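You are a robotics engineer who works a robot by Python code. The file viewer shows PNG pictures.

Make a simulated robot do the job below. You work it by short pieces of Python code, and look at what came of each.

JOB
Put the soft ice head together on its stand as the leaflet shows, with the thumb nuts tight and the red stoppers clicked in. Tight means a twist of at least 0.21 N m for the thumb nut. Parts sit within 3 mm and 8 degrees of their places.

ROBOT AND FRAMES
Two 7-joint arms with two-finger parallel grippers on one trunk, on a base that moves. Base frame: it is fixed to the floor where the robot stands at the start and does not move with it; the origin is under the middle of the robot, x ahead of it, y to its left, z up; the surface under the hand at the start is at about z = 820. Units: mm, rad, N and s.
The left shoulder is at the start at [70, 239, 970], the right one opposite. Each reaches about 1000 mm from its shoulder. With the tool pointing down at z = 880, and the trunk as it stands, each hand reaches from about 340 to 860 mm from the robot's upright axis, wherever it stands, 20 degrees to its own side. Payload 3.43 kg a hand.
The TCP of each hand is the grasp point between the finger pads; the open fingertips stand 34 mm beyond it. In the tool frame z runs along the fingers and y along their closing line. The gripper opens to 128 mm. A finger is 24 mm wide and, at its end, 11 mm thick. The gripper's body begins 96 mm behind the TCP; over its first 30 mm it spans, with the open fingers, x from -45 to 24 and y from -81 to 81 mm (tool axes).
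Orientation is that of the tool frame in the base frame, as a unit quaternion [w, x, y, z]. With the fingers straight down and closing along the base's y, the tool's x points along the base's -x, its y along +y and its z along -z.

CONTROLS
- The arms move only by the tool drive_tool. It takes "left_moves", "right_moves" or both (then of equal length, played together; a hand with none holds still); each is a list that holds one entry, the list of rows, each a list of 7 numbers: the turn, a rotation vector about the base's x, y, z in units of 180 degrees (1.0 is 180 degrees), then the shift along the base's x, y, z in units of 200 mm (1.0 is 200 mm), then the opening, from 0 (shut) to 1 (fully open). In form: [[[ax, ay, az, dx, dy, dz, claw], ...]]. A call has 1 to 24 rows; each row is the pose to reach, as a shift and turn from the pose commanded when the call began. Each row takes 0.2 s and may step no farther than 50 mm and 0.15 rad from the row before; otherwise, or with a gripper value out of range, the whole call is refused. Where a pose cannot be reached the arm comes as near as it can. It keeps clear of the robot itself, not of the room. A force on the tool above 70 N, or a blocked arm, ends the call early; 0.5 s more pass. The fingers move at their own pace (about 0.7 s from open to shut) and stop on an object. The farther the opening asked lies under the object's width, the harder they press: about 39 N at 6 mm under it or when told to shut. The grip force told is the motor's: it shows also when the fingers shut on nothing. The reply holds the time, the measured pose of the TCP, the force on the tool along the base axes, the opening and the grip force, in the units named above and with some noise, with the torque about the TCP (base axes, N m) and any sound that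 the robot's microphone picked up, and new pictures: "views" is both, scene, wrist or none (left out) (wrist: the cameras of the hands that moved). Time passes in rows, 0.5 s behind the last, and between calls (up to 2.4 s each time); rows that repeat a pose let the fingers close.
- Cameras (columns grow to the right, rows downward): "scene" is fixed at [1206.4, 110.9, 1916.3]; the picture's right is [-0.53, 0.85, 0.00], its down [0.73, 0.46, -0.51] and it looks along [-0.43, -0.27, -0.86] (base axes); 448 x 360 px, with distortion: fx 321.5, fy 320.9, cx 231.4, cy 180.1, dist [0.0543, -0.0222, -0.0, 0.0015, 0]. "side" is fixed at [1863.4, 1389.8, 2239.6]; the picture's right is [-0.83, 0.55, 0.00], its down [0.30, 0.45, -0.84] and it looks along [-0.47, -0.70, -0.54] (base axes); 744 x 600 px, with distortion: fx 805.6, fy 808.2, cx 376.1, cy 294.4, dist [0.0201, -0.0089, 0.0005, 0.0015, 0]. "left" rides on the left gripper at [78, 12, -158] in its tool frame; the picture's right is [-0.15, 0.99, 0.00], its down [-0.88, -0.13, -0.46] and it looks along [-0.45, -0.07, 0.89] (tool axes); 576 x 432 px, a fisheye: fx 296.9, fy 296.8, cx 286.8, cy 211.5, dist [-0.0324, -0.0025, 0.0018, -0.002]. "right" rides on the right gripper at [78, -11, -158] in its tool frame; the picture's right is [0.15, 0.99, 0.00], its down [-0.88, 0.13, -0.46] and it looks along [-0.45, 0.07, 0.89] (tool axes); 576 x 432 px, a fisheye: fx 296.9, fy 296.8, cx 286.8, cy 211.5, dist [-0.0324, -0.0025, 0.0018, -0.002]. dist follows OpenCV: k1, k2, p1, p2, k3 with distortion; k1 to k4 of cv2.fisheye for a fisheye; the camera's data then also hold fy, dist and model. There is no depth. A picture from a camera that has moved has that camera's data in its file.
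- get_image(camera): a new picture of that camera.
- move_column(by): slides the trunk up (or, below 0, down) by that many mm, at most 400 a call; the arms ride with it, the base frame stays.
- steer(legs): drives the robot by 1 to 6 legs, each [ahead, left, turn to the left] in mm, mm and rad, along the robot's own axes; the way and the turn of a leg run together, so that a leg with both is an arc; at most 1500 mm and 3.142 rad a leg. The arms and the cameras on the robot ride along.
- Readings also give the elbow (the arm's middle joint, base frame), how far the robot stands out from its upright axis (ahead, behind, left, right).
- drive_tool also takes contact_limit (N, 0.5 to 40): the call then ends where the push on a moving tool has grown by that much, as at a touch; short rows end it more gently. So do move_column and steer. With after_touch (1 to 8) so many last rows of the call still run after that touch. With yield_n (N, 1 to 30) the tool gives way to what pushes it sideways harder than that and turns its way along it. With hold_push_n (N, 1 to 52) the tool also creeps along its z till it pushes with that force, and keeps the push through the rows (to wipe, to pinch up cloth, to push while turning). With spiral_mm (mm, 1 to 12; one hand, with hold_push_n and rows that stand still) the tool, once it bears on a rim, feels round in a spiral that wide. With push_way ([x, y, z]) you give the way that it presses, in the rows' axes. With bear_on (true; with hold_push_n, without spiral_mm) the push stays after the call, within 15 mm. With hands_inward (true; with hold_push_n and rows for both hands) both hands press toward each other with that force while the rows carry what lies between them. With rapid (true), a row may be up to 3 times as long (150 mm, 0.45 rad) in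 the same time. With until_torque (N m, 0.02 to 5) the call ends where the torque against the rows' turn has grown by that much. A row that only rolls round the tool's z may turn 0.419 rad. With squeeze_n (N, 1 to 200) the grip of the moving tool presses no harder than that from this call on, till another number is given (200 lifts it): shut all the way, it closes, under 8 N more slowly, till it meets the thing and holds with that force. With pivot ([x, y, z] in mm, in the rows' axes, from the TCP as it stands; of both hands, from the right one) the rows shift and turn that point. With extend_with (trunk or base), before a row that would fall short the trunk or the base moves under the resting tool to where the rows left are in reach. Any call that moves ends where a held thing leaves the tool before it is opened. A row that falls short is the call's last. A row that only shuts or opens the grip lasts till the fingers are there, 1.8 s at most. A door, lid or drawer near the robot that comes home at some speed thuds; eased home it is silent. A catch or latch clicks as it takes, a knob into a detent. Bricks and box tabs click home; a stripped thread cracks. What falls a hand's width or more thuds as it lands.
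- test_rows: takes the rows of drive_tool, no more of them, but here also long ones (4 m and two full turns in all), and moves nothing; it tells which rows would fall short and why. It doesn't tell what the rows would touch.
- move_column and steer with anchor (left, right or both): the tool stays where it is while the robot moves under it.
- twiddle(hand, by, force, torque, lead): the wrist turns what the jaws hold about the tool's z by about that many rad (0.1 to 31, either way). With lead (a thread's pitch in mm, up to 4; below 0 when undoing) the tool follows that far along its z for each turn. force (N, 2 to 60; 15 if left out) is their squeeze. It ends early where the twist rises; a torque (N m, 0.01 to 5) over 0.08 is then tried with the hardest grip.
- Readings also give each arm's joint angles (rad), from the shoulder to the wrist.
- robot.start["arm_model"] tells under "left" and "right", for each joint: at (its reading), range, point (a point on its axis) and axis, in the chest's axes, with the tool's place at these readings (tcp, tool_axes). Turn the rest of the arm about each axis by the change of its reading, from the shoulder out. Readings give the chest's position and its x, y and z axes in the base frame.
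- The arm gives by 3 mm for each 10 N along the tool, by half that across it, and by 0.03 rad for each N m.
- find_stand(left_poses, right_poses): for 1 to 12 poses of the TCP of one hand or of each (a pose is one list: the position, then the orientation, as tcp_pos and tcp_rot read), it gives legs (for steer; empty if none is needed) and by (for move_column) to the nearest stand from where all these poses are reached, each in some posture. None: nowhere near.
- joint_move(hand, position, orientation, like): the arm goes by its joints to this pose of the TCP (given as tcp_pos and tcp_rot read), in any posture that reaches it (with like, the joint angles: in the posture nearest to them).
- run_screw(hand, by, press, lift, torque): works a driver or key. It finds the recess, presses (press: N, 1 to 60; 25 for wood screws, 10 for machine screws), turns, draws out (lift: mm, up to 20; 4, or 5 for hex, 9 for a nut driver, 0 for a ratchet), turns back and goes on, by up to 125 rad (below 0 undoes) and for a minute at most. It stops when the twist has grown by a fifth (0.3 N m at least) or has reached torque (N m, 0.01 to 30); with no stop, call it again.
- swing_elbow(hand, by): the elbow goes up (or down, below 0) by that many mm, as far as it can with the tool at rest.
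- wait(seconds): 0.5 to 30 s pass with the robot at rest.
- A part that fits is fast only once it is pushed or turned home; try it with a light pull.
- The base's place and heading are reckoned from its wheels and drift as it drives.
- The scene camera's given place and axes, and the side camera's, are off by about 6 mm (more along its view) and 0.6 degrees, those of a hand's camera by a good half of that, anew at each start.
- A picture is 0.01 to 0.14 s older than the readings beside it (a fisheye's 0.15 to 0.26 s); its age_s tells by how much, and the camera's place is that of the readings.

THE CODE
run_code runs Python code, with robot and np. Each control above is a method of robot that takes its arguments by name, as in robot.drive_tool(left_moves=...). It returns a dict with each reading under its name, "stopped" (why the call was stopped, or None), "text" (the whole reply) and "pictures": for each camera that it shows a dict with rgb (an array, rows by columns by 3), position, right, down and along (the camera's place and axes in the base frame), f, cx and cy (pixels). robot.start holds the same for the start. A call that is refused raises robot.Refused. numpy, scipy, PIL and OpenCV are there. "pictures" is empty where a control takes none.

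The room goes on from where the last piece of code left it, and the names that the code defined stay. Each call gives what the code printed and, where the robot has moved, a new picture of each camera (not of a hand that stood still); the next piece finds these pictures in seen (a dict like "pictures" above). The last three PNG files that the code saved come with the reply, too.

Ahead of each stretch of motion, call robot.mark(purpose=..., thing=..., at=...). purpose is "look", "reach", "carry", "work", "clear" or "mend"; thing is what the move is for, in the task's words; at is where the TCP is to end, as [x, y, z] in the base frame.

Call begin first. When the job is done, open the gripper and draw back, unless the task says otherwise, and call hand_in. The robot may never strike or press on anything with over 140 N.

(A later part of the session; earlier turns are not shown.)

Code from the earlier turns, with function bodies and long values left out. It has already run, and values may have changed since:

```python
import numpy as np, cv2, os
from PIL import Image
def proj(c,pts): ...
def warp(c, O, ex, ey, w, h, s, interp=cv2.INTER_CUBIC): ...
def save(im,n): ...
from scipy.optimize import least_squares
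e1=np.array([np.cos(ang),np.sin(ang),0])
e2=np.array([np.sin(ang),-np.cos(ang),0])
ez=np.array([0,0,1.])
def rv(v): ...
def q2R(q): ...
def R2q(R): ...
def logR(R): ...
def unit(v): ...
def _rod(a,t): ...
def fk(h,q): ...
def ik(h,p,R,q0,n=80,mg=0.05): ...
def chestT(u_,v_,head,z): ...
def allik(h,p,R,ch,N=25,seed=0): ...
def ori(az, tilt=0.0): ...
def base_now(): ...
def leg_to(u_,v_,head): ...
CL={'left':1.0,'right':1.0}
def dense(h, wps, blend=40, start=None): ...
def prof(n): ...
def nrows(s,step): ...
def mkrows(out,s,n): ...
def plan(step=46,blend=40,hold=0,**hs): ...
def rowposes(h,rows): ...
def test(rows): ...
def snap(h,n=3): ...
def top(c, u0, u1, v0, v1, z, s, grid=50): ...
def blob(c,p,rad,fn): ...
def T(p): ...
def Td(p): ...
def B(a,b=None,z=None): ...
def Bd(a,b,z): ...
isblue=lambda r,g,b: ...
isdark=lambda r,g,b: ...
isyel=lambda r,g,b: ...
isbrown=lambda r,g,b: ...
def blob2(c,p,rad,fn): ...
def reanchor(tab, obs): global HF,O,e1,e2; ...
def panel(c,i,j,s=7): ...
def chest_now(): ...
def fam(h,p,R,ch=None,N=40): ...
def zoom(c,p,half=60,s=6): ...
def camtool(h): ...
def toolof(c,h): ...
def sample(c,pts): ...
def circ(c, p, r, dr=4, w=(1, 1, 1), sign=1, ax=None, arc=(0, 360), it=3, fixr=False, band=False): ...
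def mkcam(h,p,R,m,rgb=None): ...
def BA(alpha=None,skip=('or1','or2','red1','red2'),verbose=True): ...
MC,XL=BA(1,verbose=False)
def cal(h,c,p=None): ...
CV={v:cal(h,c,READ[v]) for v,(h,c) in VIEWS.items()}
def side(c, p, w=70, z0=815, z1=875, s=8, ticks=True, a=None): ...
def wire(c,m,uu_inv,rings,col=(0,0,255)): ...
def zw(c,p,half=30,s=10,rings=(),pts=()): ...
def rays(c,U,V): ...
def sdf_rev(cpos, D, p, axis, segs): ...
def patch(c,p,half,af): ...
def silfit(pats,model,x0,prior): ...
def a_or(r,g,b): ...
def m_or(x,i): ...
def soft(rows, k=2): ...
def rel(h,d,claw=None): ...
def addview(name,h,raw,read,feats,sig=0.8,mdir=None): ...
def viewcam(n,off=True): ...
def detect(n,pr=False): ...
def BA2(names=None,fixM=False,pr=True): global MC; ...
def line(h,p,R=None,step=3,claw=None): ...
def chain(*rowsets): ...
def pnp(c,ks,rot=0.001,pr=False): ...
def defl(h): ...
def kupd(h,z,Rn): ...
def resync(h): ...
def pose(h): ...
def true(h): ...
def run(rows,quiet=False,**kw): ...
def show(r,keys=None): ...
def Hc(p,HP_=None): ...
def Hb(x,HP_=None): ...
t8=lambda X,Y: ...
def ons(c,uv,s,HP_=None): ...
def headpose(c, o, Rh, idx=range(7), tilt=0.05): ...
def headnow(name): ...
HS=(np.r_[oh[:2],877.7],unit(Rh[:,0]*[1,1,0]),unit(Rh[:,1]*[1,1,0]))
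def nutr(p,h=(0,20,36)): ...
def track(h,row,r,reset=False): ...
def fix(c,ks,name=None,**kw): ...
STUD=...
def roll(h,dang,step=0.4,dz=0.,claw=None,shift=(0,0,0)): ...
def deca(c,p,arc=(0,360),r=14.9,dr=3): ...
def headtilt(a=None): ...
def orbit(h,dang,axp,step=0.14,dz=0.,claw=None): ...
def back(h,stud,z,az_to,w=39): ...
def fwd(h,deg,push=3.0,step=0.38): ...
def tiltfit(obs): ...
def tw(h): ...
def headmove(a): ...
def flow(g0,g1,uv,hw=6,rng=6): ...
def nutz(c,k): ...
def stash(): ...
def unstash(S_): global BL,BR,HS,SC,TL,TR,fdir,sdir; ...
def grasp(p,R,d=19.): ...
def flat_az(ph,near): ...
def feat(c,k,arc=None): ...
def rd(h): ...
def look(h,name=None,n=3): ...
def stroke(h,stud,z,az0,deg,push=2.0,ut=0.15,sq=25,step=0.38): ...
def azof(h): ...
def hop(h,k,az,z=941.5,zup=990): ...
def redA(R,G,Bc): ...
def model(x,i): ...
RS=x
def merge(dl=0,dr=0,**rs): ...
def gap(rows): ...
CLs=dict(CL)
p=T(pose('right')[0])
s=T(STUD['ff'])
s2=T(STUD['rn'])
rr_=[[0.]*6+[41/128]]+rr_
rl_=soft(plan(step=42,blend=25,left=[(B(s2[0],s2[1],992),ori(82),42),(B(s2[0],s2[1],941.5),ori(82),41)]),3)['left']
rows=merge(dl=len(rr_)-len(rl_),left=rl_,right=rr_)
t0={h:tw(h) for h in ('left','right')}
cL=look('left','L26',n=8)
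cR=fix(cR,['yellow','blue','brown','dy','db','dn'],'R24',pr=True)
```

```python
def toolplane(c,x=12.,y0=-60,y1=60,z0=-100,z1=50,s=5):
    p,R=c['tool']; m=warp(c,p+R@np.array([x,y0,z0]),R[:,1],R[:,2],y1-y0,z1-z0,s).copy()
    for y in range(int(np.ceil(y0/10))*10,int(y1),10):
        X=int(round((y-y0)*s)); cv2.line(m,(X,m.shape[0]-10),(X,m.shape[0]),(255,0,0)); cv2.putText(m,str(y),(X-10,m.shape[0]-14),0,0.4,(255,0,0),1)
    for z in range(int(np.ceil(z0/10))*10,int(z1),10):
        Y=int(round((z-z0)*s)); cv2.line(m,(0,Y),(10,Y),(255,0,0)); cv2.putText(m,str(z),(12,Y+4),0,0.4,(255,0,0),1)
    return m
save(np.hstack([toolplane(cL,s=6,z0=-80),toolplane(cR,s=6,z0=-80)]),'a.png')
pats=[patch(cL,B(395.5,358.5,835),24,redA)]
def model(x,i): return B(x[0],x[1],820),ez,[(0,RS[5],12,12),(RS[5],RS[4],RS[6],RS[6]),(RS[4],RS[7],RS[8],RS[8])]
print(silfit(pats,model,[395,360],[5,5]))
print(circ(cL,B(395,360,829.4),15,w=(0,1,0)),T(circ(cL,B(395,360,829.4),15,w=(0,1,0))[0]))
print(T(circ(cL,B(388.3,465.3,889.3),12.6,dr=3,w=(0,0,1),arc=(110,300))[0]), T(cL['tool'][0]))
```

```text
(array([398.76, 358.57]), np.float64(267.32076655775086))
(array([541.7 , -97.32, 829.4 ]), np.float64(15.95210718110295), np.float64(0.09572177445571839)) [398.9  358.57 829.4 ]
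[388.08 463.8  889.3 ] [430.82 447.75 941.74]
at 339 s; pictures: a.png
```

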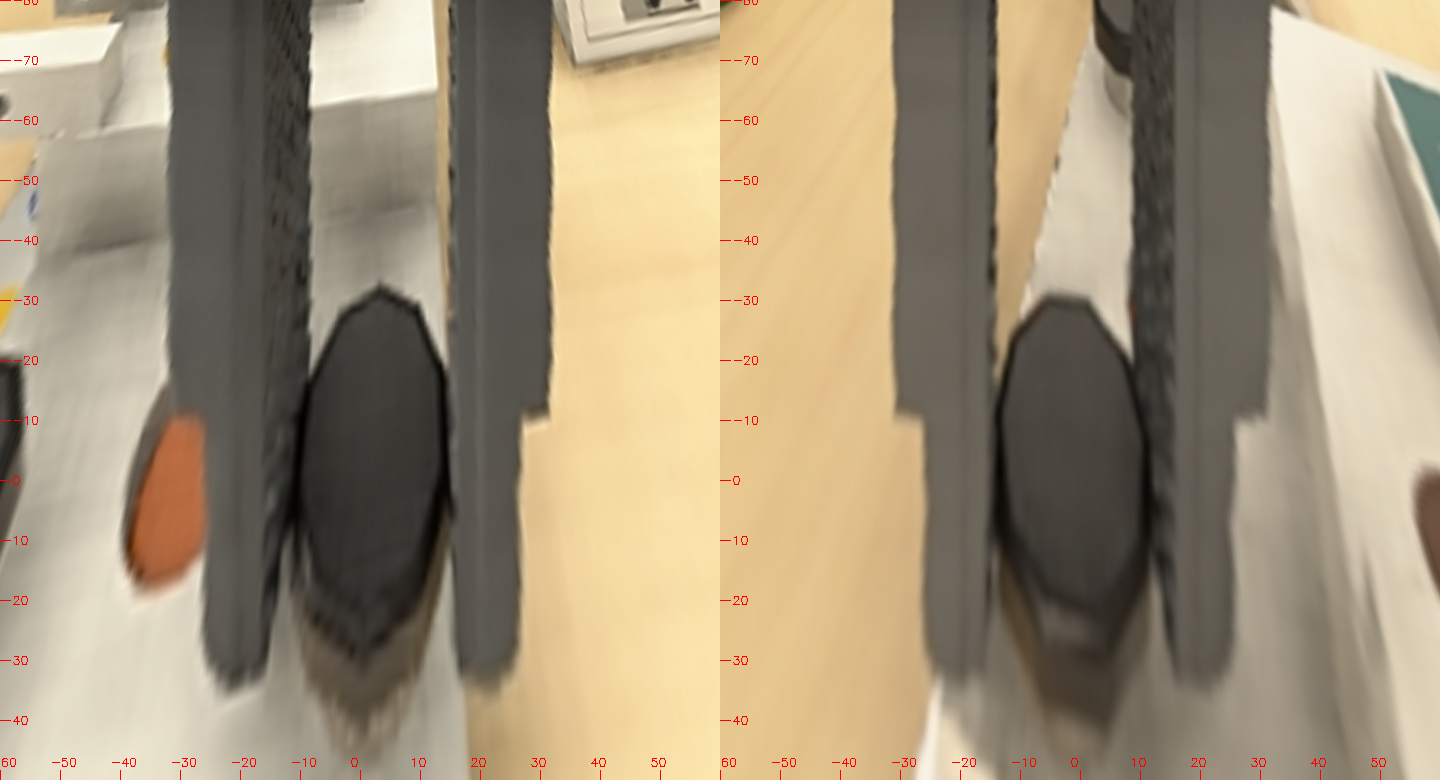

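```python
R2=(396.5,359.5); R1=(152.4,589.0); ZG=866.0
CLs=dict(CL); CL['right']=41/128; CL['left']=41/128
p=T(pose('right')[0]); q=T(pose('left')[0])
rr_=soft(plan(step=44,blend=25,right=[(B(p[0],p[1],992),None,41),(B(270,632,992),ori(15),36),(B(*R1,930),ori(0),30),(B(*R1,ZG),ori(0),30)]),3)['right']
rl_=soft(plan(step=30,blend=20,left=[(B(q[0],q[1],975),None,41),(B(408,390,970),ori(90),36),(B(*R2,925),ori(90),30),(B(*R2,ZG),ori(90),30)]),3)['left']
CL.update(CLs)
o=[[0.]*6+[41/128]]
rows=merge(left=o+rl_,right=o+rr_); print(len(rl_),len(rr_),gap(rows)); test(rows)
robot.mark(purpose='reach',thing='red stoppers',at=list(map(float,B(*R1,ZG))))
for h in rows: rows[h]=rows[h]+[rows[h][-1][:6]+[0.]]
r=run(rows,squeeze_n=200)
cL=look('left','L27',n=6); cR=look('right','R25',n=6)
save(np.hstack([cL['rgb'],cR['rgb']]),'a.png')
```

```text
10 11 [226, 226, 243, 269, 291, 311, 327, 336, 335, 335, 335, 335]
12 rows; every row is in reach
t 342.8 stopped: None
left: T=[399.2 360.8 868.3] F=[-0.5 -0.2  0.5] M=[ 0.03 -0.01 -0.02] w=14.3 g=38.9 q=[1.058, -0.147, -2.162, 1.887, -2.236, 1.309, -0.595] el=[ 605.  612. 1207.]
right: T=[153.8 588.5 864.3] F=[ 0.3  0.3 -0.4] M=[-0.03 -0.02  0.03] w=14.4 g=38.3 q=[0.885, 0.799, -1.487, 1.686, 1.026, -1.229, -0.881] el=[ -19.  325. 1229.]
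  est {'left': [396.4, 359.8, 866.4], 'right': [152.1, 588.8, 865.6]}
at 343 s; pictures: scene, right, left, side, a.png
```

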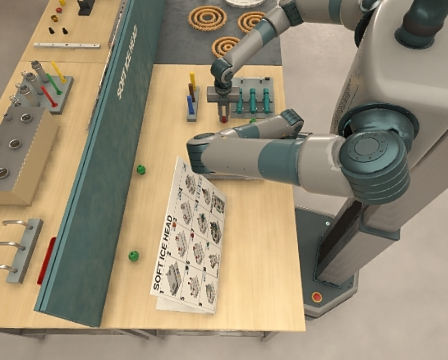

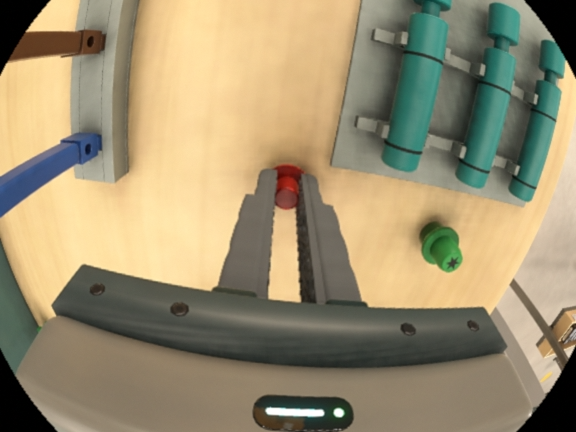

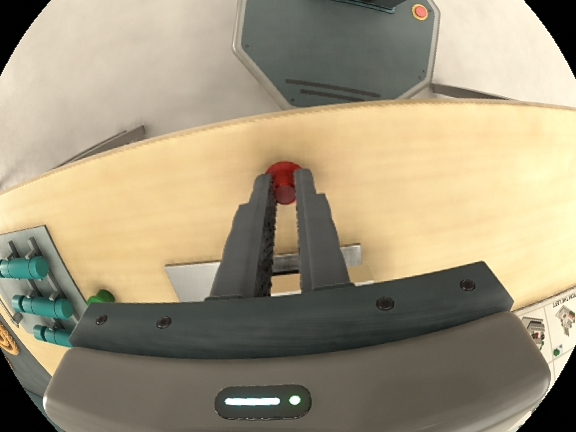

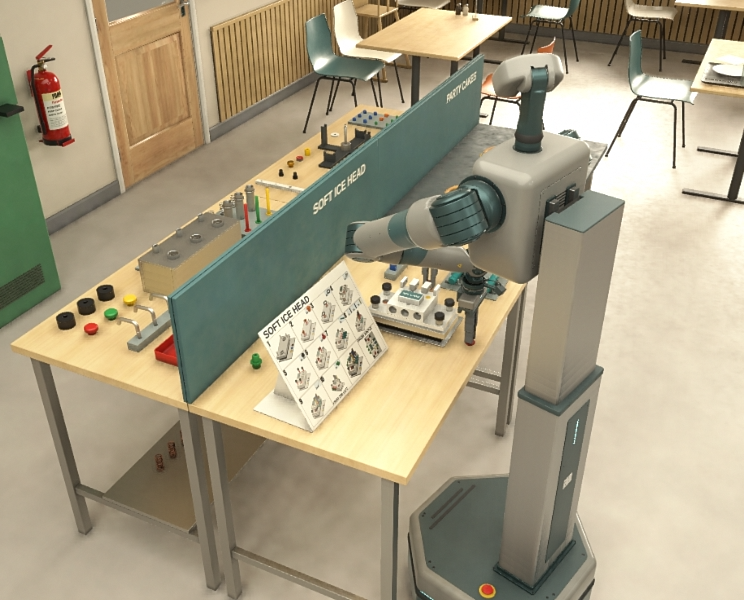

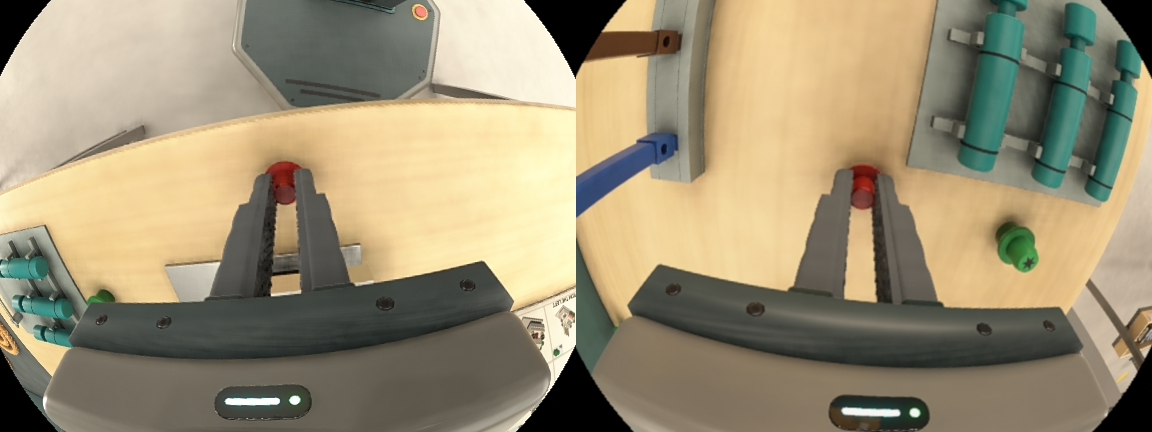

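```python
for h,c,P,arc in [('left',cL,B(*R2,829.4),(215,325)),('right',cR,B(*R1,829.4),(125,235))]:
    p,r_,e=circ(c,P,15.6,dr=4,w=(0,1,0),arc=arc,fixr=True); print(h,'flange',T(p),e,'tool',T(c['tool'][0]),'off',T(p)-T(c['tool'][0]))
    a=(arc[0]+180-10,arc[1]+180+10)
    p,r_,e=circ(c,np.r_[P[:2],846.8],7.3,dr=4,w=(0,1,0),arc=a,fixr=True); print(h,'knob',T(p),e,'off',T(p)-T(c['tool'][0]))
tl=cL['tool'][0]; tr=cR['tool'][0]
save(np.hstack([zw(c,np.r_[t[:2],838],30,10,rings=[(np.r_[t[:2],829.4],15.6),(np.r_[t[:2],846.8],7.3),(np.r_[t[:2],829.4],7.3)]) for c,t in [(cL,tl),(cR,tr)]]),'a.png')
save(top(cR,-40,200,370,570,858,4,grid=20),'b.png')
```

```text
left flange [396.58 358.15 829.4 ] 0.052915185511909435 tool [396.45 360.68 866.97] off [  0.13  -2.53 -37.57]
left knob [396.53 360.06 846.8 ] 0.09640614999070074 off [  0.08  -0.62 -20.17]
right flange [151.35 589.35 829.4 ] 0.12274131018631795 tool [151.98 588.95 864.75] off [ -0.63   0.4  -35.35]
right knob [153.16 588.97 846.8 ] 0.11141116249262328 off [  1.18   0.02 -17.95]
at 343 s; pictures: a.png, b.png
```

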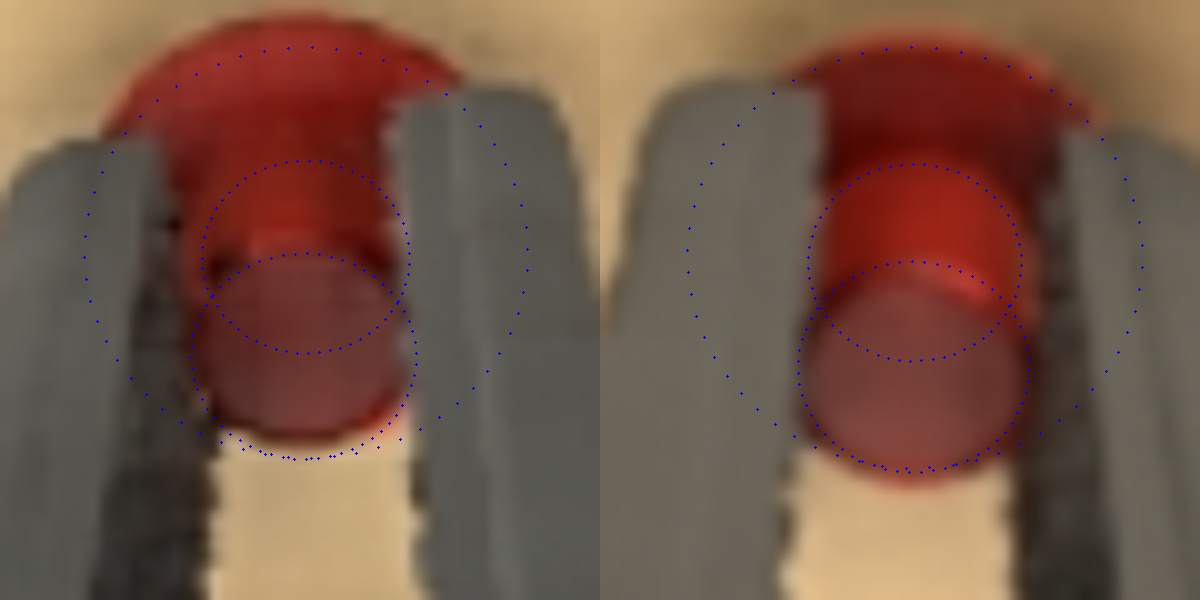

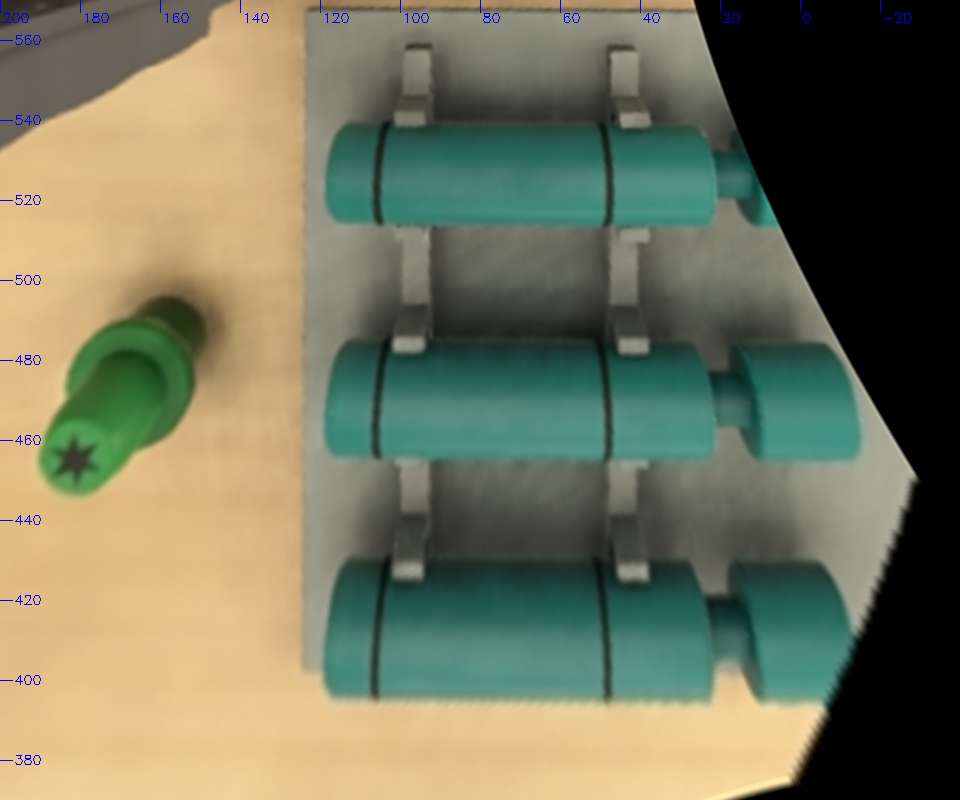

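```python
HN=(388.3,465.3); HF=(387.8,641.3)
p=T(pose('right')[0]); q=T(pose('left')[0])
rr_=soft(plan(step=44,blend=30,right=[(B(p[0]+5,p[1],935),None),(B(280,640,995),None),(B(HF[0]-0.3,HF[1]-0.2,995),None),(B(HF[0]-0.3,HF[1]-0.2,957),None)]),3)['right']
rl_=soft(plan(step=30,blend=25,left=[(B(q[0],q[1]+5,975),None),(B(HN[0],HN[1]+1.5,980),None),(B(HN[0],HN[1]+1.5,958),None)]),3)['left']
rows=merge(left=rl_,right=rr_+[rr_[-1]]); print(len(rl_),len(rr_),gap(rows)); test(rows)
robot.mark(purpose='carry',thing='red stoppers',at=list(map(float,B(*HF,930))))
r=run(rows)
cL=look('left','L28',n=6); cR=look('right','R26',n=6)
save(np.hstack([zw(cL,B(*HN,895),70,4,rings=[(B(*HN,889.3),12.6),(np.r_[STUD['fn'][:2],923],15.3),(np.r_[STUD['rn'][:2],923],15.3)]),zw(cR,B(*HF,895),70,4,rings=[(B(*HF,889.3),12.6),(np.r_[STUD['ff'][:2],923],15.3)])]),'a.png')
```

```text
11 12 [333, 328, 316, 302, 273, 238, 198, 176, 174, 174, 174, 174, 174]
13 rows; every row is in reach
t 345.6 stopped: None
left: T=[391.7 466.3 959. ] F=[ 0.4 -0.4 -0.6] M=[ 0.01  0.02 -0.02] w=14.3 g=39.1 q=[1.271, -0.014, -1.991, 1.957, -2.023, 1.323, -0.782] el=[ 640.  671. 1293.]
right: T=[391.8 641.8 958.5] F=[-0.  -0.1 -0.3] M=[ 0.   -0.02  0.  ] w=14.4 g=39.1 q=[1.011, 0.38, -1.482, 1.784, 1.031, -1.557, -0.459] el=[ 104.  461. 1214.]
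  est {'left': [388.4, 466.6, 958.0], 'right': [388.1, 641.3, 957.7]}
at 346 s; pictures: scene, right, left, side, a.png
```

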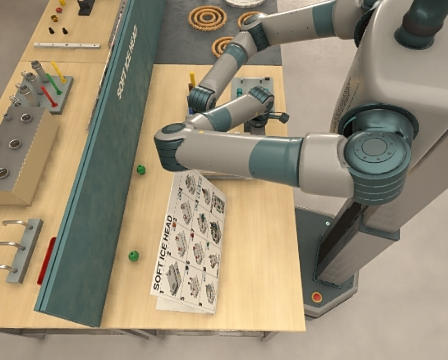

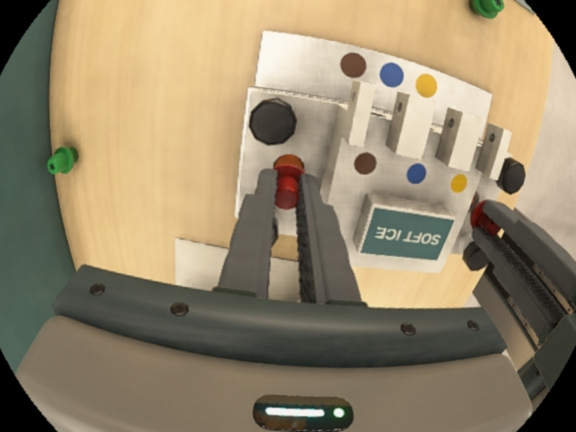

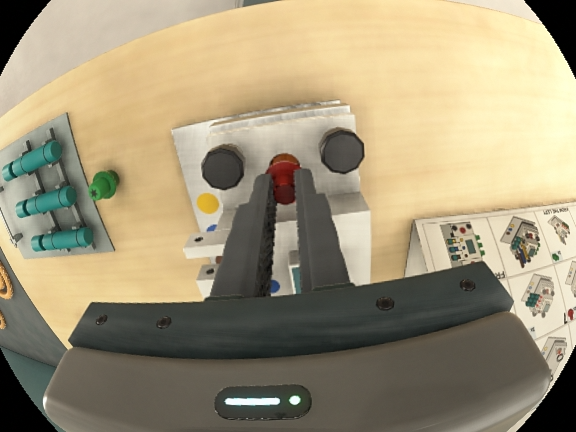

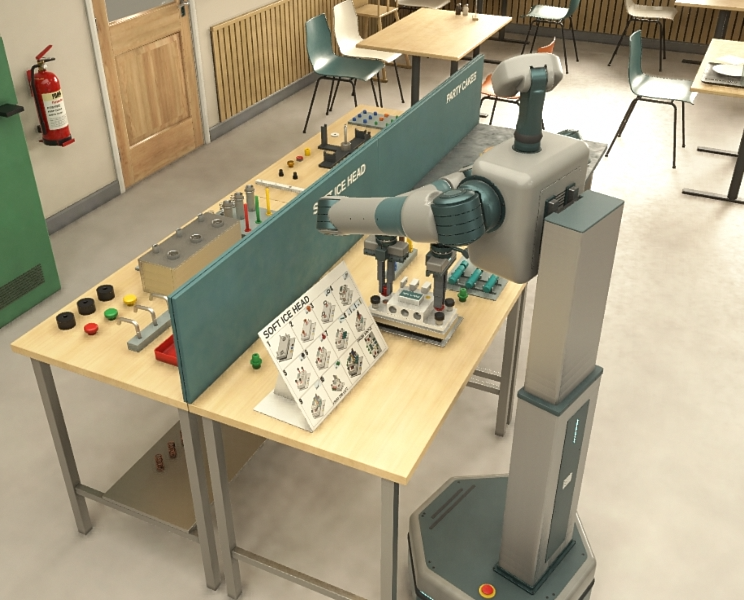

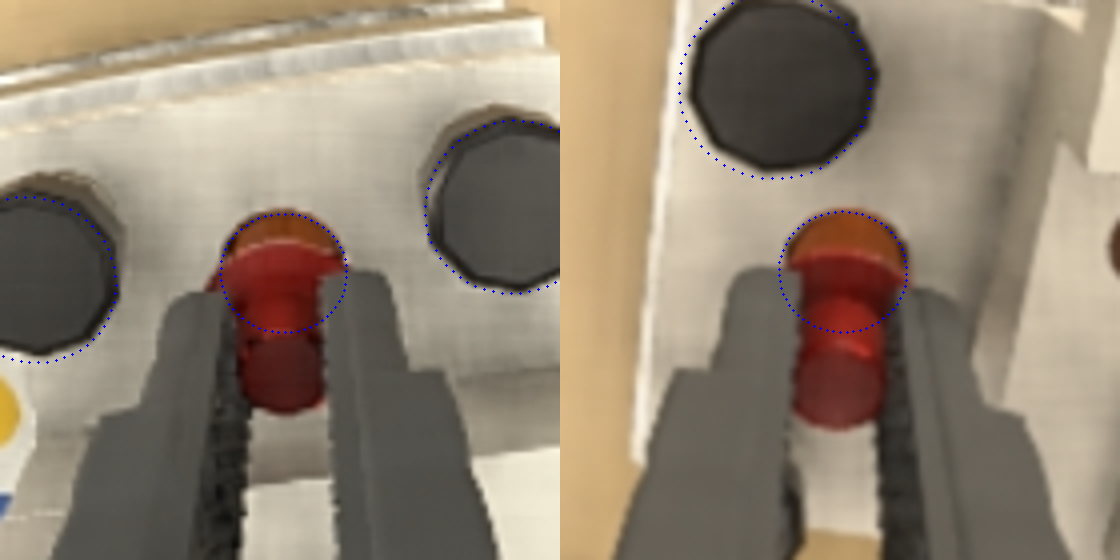

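```python
cR=fix(cR,['yellow','blue','brown','dy','db','dn'],'R26',pr=True)
print('hole R',T(circ(cR,B(*HF,889.3),12.65,dr=3,w=(0,0,1),arc=(115,245),fixr=True)[0]),'tool',T(cR['tool'][0]))
print('hole L',T(circ(cL,B(*HN,889.3),12.65,dr=3,w=(0,0,1),arc=(210,330),fixr=True)[0]),'tool',T(cL['tool'][0]))
for k in ['fn','rn']:
    for z in (921.4,923):
        p,ph,ap,e=deca(cL,np.r_[STUD[k][:2],z],arc=(0,180)); print(k,z,T(p),round(ap,2),round(e,2),T(STUD[k]))
print(T(circ(cL,XL['yellow'],12.6,w=(0,0,1))[0]),T(XL['yellow']))
print({k:T(XL[k]).round(1) for k in ['hn','hf','fn','rf','dy','db','dn']})
```

```text
yellow [293.54 512.98 825.75] 12.6 0.04
   blue [293.32 552.72 825.63] 12.6 0.06
   brown [293.19 592.51 825.45] 12.7 0.06
   dy [362.55 512.88 925.7 ] 7.6 0.04
   db [362.42 552.74 925.7 ] 7.7 0.04
   dn [362.36 592.55 925.7 ] 7.8 0.04
pnp shift [0.25 0.66 0.69] rot [-0.01  0.02  0.01] res 0.13 tool [389.05 642.69 958.92]
hole R [387.63 641.29 889.3 ] tool [389.05 642.69 958.92]
hole L [388.14 464.4  889.3 ] tool [388.76 466.57 958.12]
fn 921.4 [347.21 447.06 921.4 ] 15.22 0.06 [346.78 447.89 907.5 ]
fn 923 [347.66 446.58 923.  ] 15.09 0.06 [346.78 447.89 907.5 ]
rn 921.4 [430.99 447.95 921.4 ] 15.16 0.07 [430.78 447.97 907.5 ]
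rn 923 [430.75 447.46 923.  ] 15.04 0.07 [430.78 447.97 907.5 ]
[294.   511.48 825.75] [293.75 513.35 825.75]
{'hn': array([388.5, 464.8, 889.2]), 'hf': array([387.6, 641.2, 889.2]), 'fn': array([346.8, 447.9, 921.4]), 'rf': array([430.6, 658.6, 921.9]), 'dy': array([363. , 513. , 925.7]), 'db': array([362.9, 553. , 925.7]), 'dn': array([362.7, 593. , 925.7])}
at 346 s; pictures: none, as the robot has not moved
```

```python
robot.mark(purpose='carry',thing='near red stopper',at=list(map(float,B(*HN,929))))
z0=T(true('left'))[2]
rows=[rel('left',(-0.6,-0.5,d)) for d in [-9,-17]+list(-np.arange(19.5,z0-926.5,2.5))]
r=run({'left':rows},contact_limit=10)
print(r['text'][-400:])
```

```text
t 347.7 stopped: None
left: T=[391.  465.4 930.9] F=[0.6 0.  5.7] M=[ 0.11  0.18 -0.02] w=14.3 g=39.1 q=[1.229, -0.019, -2.023, 1.902, -2.056, 1.297, -0.805] el=[ 642.  666. 1274.]
['heard: snap']
  est {'left': [388.0, 466.0, 930.2]}
784, 1.031, -1.557, -0.461]
right_elbow: [356.6, -349.2, 1214.5]
left joints allow a turn about the tool's z of: [2.443, -4.538]
trunk travel left (down, up): [-913.0, 27.0]
robot x, y, heading: [572.5, 168.4, -1.246]
stands out: [583.0, 299.0, 307.0, 434.0]
chest position: [573.3, 160.0, 1431.1]
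chest axes: [[0.3222, -0.9467, -0.0038], [0.9467, 0.3222, 0.0007], [0.0005, -0.0038, 1.0]]
heard: snap
at 348 s; pictures: scene, left, side
```

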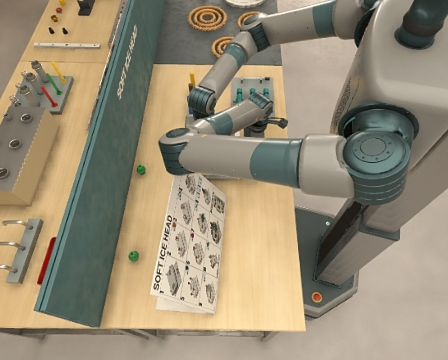

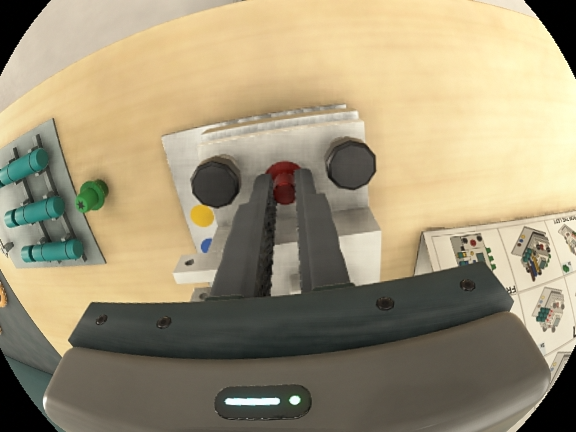

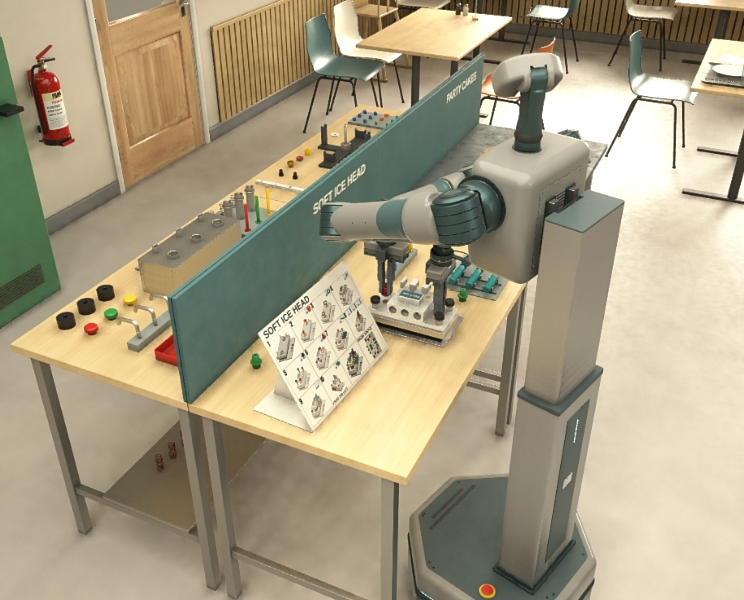

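```python
robot.mark(purpose='carry',thing='far red stopper',at=list(map(float,B(*HF,928))))
z0=T(true('right'))[2]; print(z0)
rows=[rel('right',(-1.3,-1.2,d)) for d in [-9,-17]+list(-np.linspace(19.5,z0-926.3,6))]
r=run({'right':rows},contact_limit=10)
```

```text
958.1002509571557
t 350.2 stopped: None
right: T=[390.  641.7 929.1] F=[-1.9 -0.4  7.2] M=[-0.05  0.    0.01] w=14.4 g=38.8 q=[0.972, 0.377, -1.501, 1.738, 0.991, -1.51, -0.483] el=[ 109.  457. 1205.]
['heard: snap']
  est {'right': [387.1, 640.9, 928.6]}
at 350 s; pictures: scene, right, side
```

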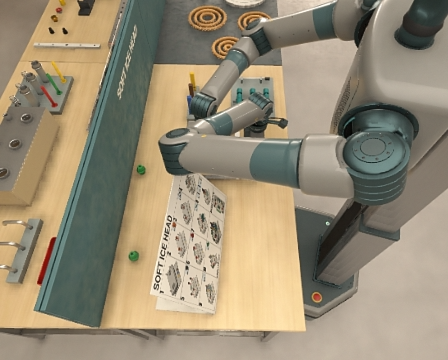

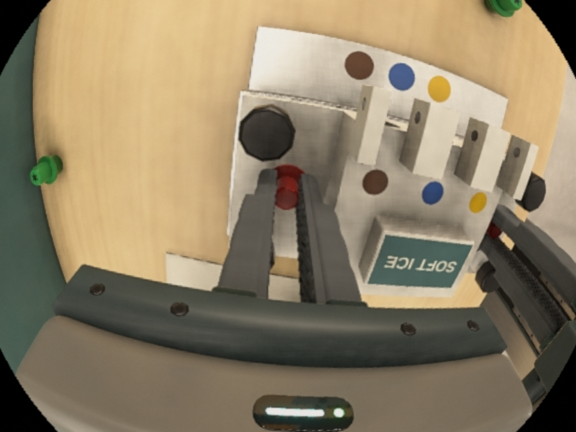

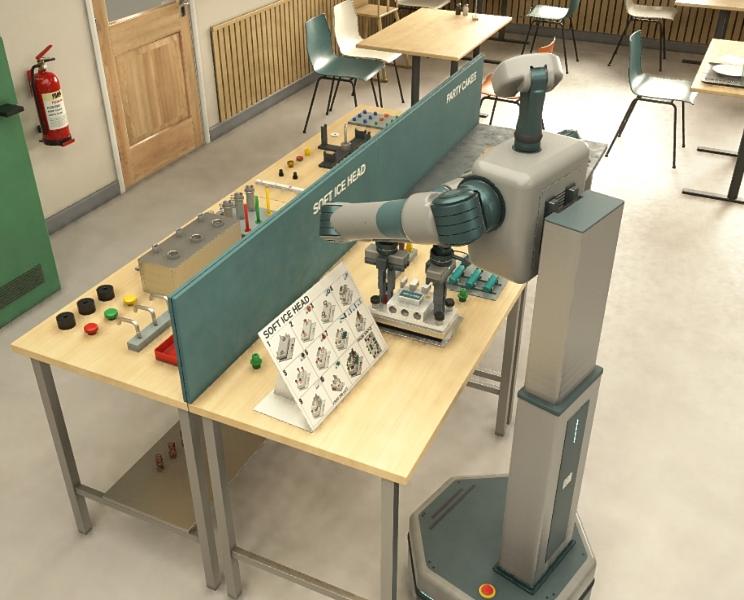

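```python
robot.mark(purpose='work',thing='red stoppers',at=list(map(float,B(*HF,928))))
r=run({'left':[rel('left',(0,0,d)) for d in (-2.5,-2.5,0.5,2.7,2.7)],'right':[rel('right',(0,0,d)) for d in (-2.2,-2.2,0.8,3.1,3.1)]})
print(Td(r['left_mean force']),Td(r['right_mean force']))
```

```text
t 351.3 stopped: None
left: T=[391.1 465.4 930.9] F=[ 0.1  0.1 -1.1] M=[0.04 0.04 0.04] w=14.2 g=39.3 q=[1.229, -0.017, -2.021, 1.908, -2.058, 1.297, -0.801] el=[ 639.  665. 1273.]
right: T=[390.  641.7 929.1] F=[-1.8  1.2 -3.3] M=[-0.05  0.06  0.  ] w=14.4 g=39.1 q=[0.974, 0.377, -1.501, 1.742, 0.991, -1.513, -0.482] el=[ 110.  454. 1201.]
  est {'left': [388.0, 465.8, 931.0], 'right': [387.2, 641.2, 928.8]}
Traceback (most recent call last):
  File "code121", line 3, in <module>
    print(Td(r['left_mean force']),Td(r['right_mean force']))
             ~^^^^^^^^^^^^^^^^^^^
KeyError: 'left_mean force'
at 351 s; pictures: scene, side
```

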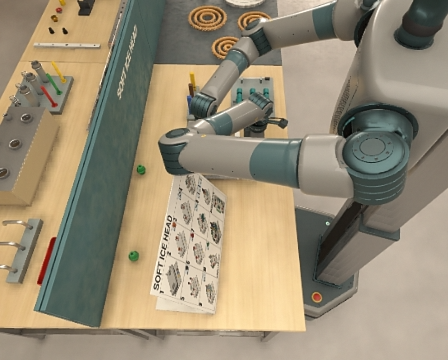

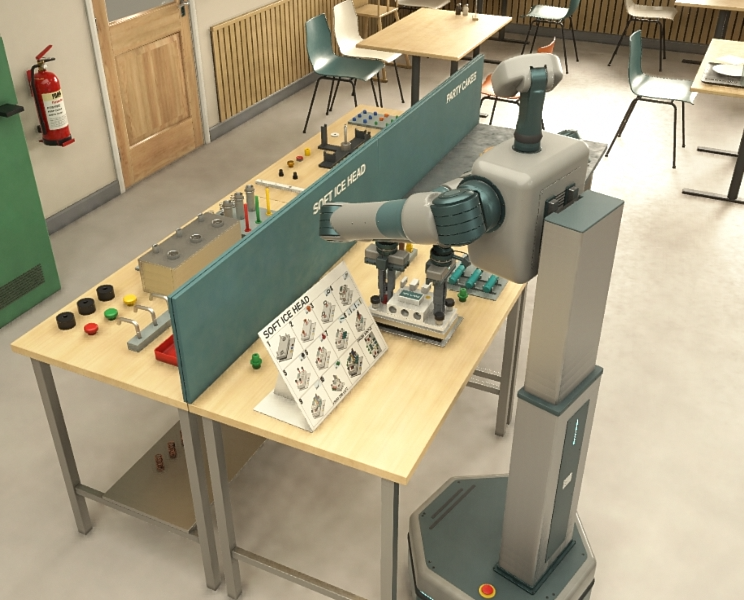

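```python
ims=[top(CV[k],-130,200,360,570,850,3,grid=20) for k in ['R25','R22','R21','L28']]
save(np.vstack([np.hstack(ims[:2]),np.hstack(ims[2:])]),'a.png')
def front(c,f=59,s=5,z0=870,z1=955,w=75):
    o,fv,sv=HS; m=warp(c,Hb((f,w,0),HS)*[1,1,0]+ez*z1,-sv,-ez,2*w,z1-z0,s).copy()
    for z in range(int(np.ceil(z0/10))*10,z1,10):
        y=int(round((z1-z)*s)); cv2.line(m,(0,y),(12,y),(255,0,0)); cv2.putText(m,str(z),(14,y+4),0,0.45,(255,0,0),1)
    for a in range(-60,61,20):
        x=int(round((w-a)*s)); cv2.line(m,(x,0),(x,12),(255,0,0)); cv2.putText(m,str(a),(x+2,22),0,0.45,(255,0,0),1)
    return m
ims=[front(CV[k]) for k in ['R23','R24','R21']]+[front(CV['L22'],f=-59)]
save(np.vstack([np.hstack(ims[:2]),np.hstack(ims[2:])]),'b.png')
print(T(HS[0]),Td(HS[1]),Td(HS[2]))
```

```text
[388.36 552.84 877.7 ] [-1.   -0.01  0.  ] [-0.01  1.    0.  ]
at 351 s; pictures: a.png, b.png
```

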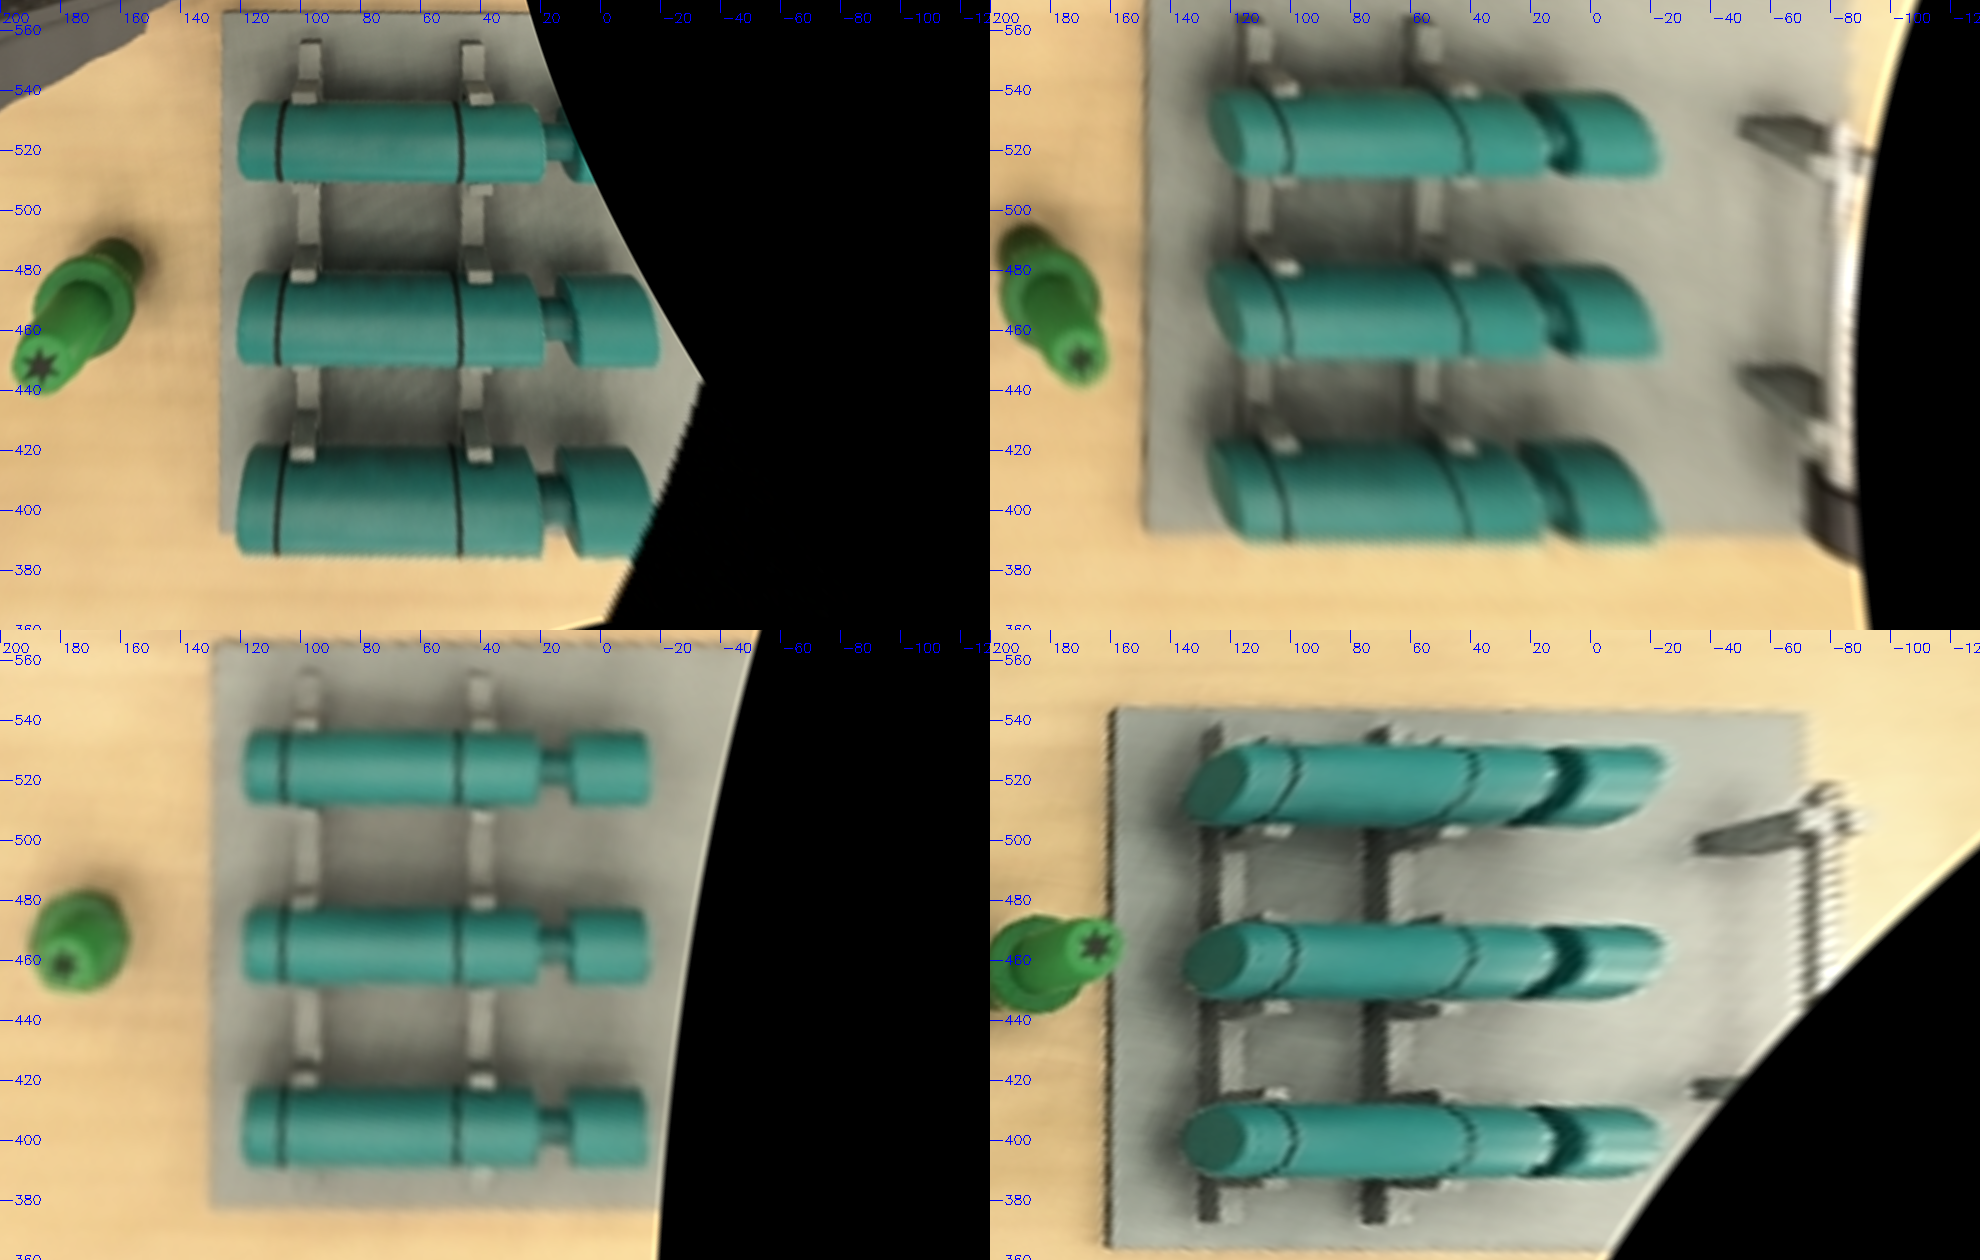

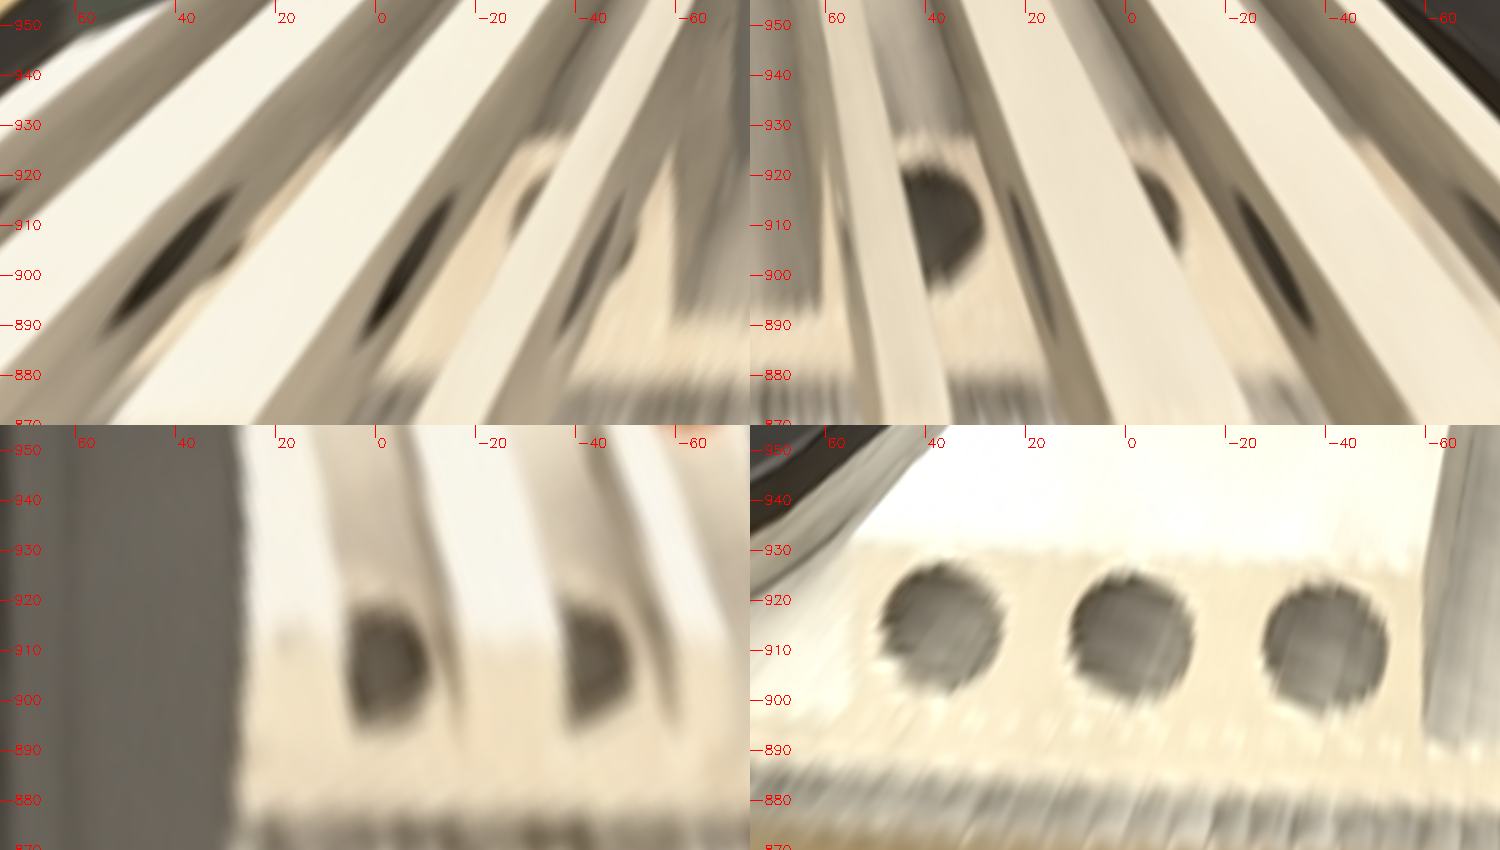

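```python
from scipy.spatial import ConvexHull
def hullsd(P2,UV):
    eq=ConvexHull(P2).equations; return (UV@eq[:,:2].T+eq[:,2]).max(-1)
def cylpts(p,ax,h0,h1,r0,r1=None,n=28):
    a=unit(np.cross(ax,[0.3,0.5,0.81])); b=np.cross(ax,a); th=np.linspace(0,2*np.pi,n,endpoint=False); d=(np.cos(th)[:,None]*a+np.sin(th)[:,None]*b)*(1+np.pi**2/(3*n*n))
    return np.vstack([p+ax*h0+d*r0,p+ax*h1+d*(r0 if r1 is None else r1)])
def pieces(p,ax,segs,L=25):
    out=[]
    for h0,h1,r0,r1 in segs:
        k=max(1,int(np.ceil(abs(round(h1-h0,-1))/L))); hs=np.linspace(h0,h1,k+1); rs=np.linspace(r0,r1,k+1)
        out+=[cylpts(p,ax,hs[i],hs[i+1],rs[i],rs[i+1]) for i in range(k)]
    return out
def mkpat(c,P3,af,m=4,mask=None):
    uv=proj(c,np.vstack(P3)); x0,y0=np.maximum(uv.min(0)-m-2,0).astype(int); x1,y1=np.minimum(uv.max(0)+m+2,[575,431]).astype(int)
    U,V=np.meshgrid(np.arange(x0,x1+1),np.arange(y0,y1+1)); UV=np.c_[U.ravel(),V.ravel()].astype(float)
    sd=np.min([hullsd(proj(c,P),UV) for P in P3],0); ok=(np.abs(sd)<m)&(np.hypot(UV[:,0]-c['cx'],UV[:,1]-c['cy'])<318)
    if mask is not None: ok&=mask(UV)
    im=c['rgb'][V.ravel()[ok],U.ravel()[ok]].astype(float); return c,UV[ok],af(im[:,0],im[:,1],im[:,2])
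def hfit(pats,model,x0,prior,blur=0.45):
    x0=np.array(x0,float)
    def res(x):
        r=[]
        for i,(c,UV,A) in enumerate(pats):
            sd=np.min([hullsd(proj(c,P),UV) for P in model(x,i)],0); r.append((1/(1+np.exp(np.clip(sd/blur,-30,30)))-A)/0.2)
        return np.concatenate(r+[(x-x0)/np.array(prior)])
    s=least_squares(res,x0,loss='soft_l1',max_nfev=20,diff_step=None,x_scale=np.minimum(prior,1)); return s.x,s.cost/len(s.fun)
def outl(c,P3,p,half=60,s=6):
    x,y=proj(c,p); x0=int(max(0,min(576-2*half,x-half))); y0=int(max(0,min(432-2*half,y-half)))
    m=np.array(Image.fromarray(c['rgb'][y0:y0+2*half,x0:x0+2*half]).resize((int(2*half*s),int(2*half*s)),Image.BICUBIC))
    for P in P3:
        uv=proj(c,P); uv=uv[ConvexHull(uv).vertices]; cv2.polylines(m,[np.round((uv-[x0,y0]+.5)*s-.5).astype(np.int32)],True,(255,0,255),1)
    return m
def tealA(R,G,Bc): return np.clip((0.93-R/(G+1e-6))/0.56,0,1)
ks=['R25','R22','L28','R23','R21']
def pist(p,ax,d): # d: body length, neck length, end length, r, neck r ; p = inner (+u) end
    return pieces(p,ax,[(0,d[0],d[3],d[3]),(d[0],d[0]+d[1],d[4],d[4]),(d[0]+d[1],d[0]+d[1]+d[2],d[3],d[3])])
def model(x,i):
    off=Bd(*x[15+3*(i-1):18+3*(i-1)]) if i>0 else 0; out=[]
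    for j in range(3): out+=pist(B(x[j],x[3+j],x[6])+off,unit(-e1+x[7+j]*0.01*e2),x[10:15])
    return out
x0=[117,117,117,403,464,523,850,0,0,0,96,12,24,12,6]+[0]*12; pr=[5]*7+[1]*3+[5]*5+[1,1,1, 1.5,1.5,1.5, 1,1,1, 3,3,3]
pats=[mkpat(CV[k],model(np.array(x0,float),0),tealA,m=4) for k in ks]
x,cost=hfit(pats,model,x0,pr); print(x.round(2),cost); PX=x
save(np.hstack([outl(CV[k],model(x,i),B(50,464,850),100 if i==0 else 65,3.25 if i==0 else 5) for i,k in enumerate(ks[:3])]),'a.png')
for k in ['L24','L25']:
    for s_ in (-40,0,40):
        p,r_,e=circ(CV[k],Hb((-59,s_,30),HS),12.6,dr=4,ax=(HS[2],ez)); print(k,Hc(p,HS).round(1),round(r_,2),round(e,2))
save(np.hstack([front(CV['L24'],f=-59),front(CV['L25'],f=-59)]),'b.png')
```

```text
[117.54 117.38 117.19 404.47 464.01 522.9  850.09  -0.69  -0.26  -0.28  94.63  13.01  22.48  11.17   5.19  -0.76  -0.34  -4.05   4.37  -3.83  -2.13  -0.    -0.    -0.    -0.75   1.43   0.63] 0.2734890963518636
L24 [-59.  -40.7  29.4] 12.79 0.18
L24 [-59.   -0.9  29.6] 12.84 0.19
L24 [-59.   38.9  29.8] 12.62 0.15
L25 [-59.  -40.3  28.7] 12.78 0.12
L25 [-59.   -0.2  28.7] 12.84 0.14
L25 [-59.   39.8  28.8] 12.62 0.23
at 351 s; pictures: a.png, b.png
```

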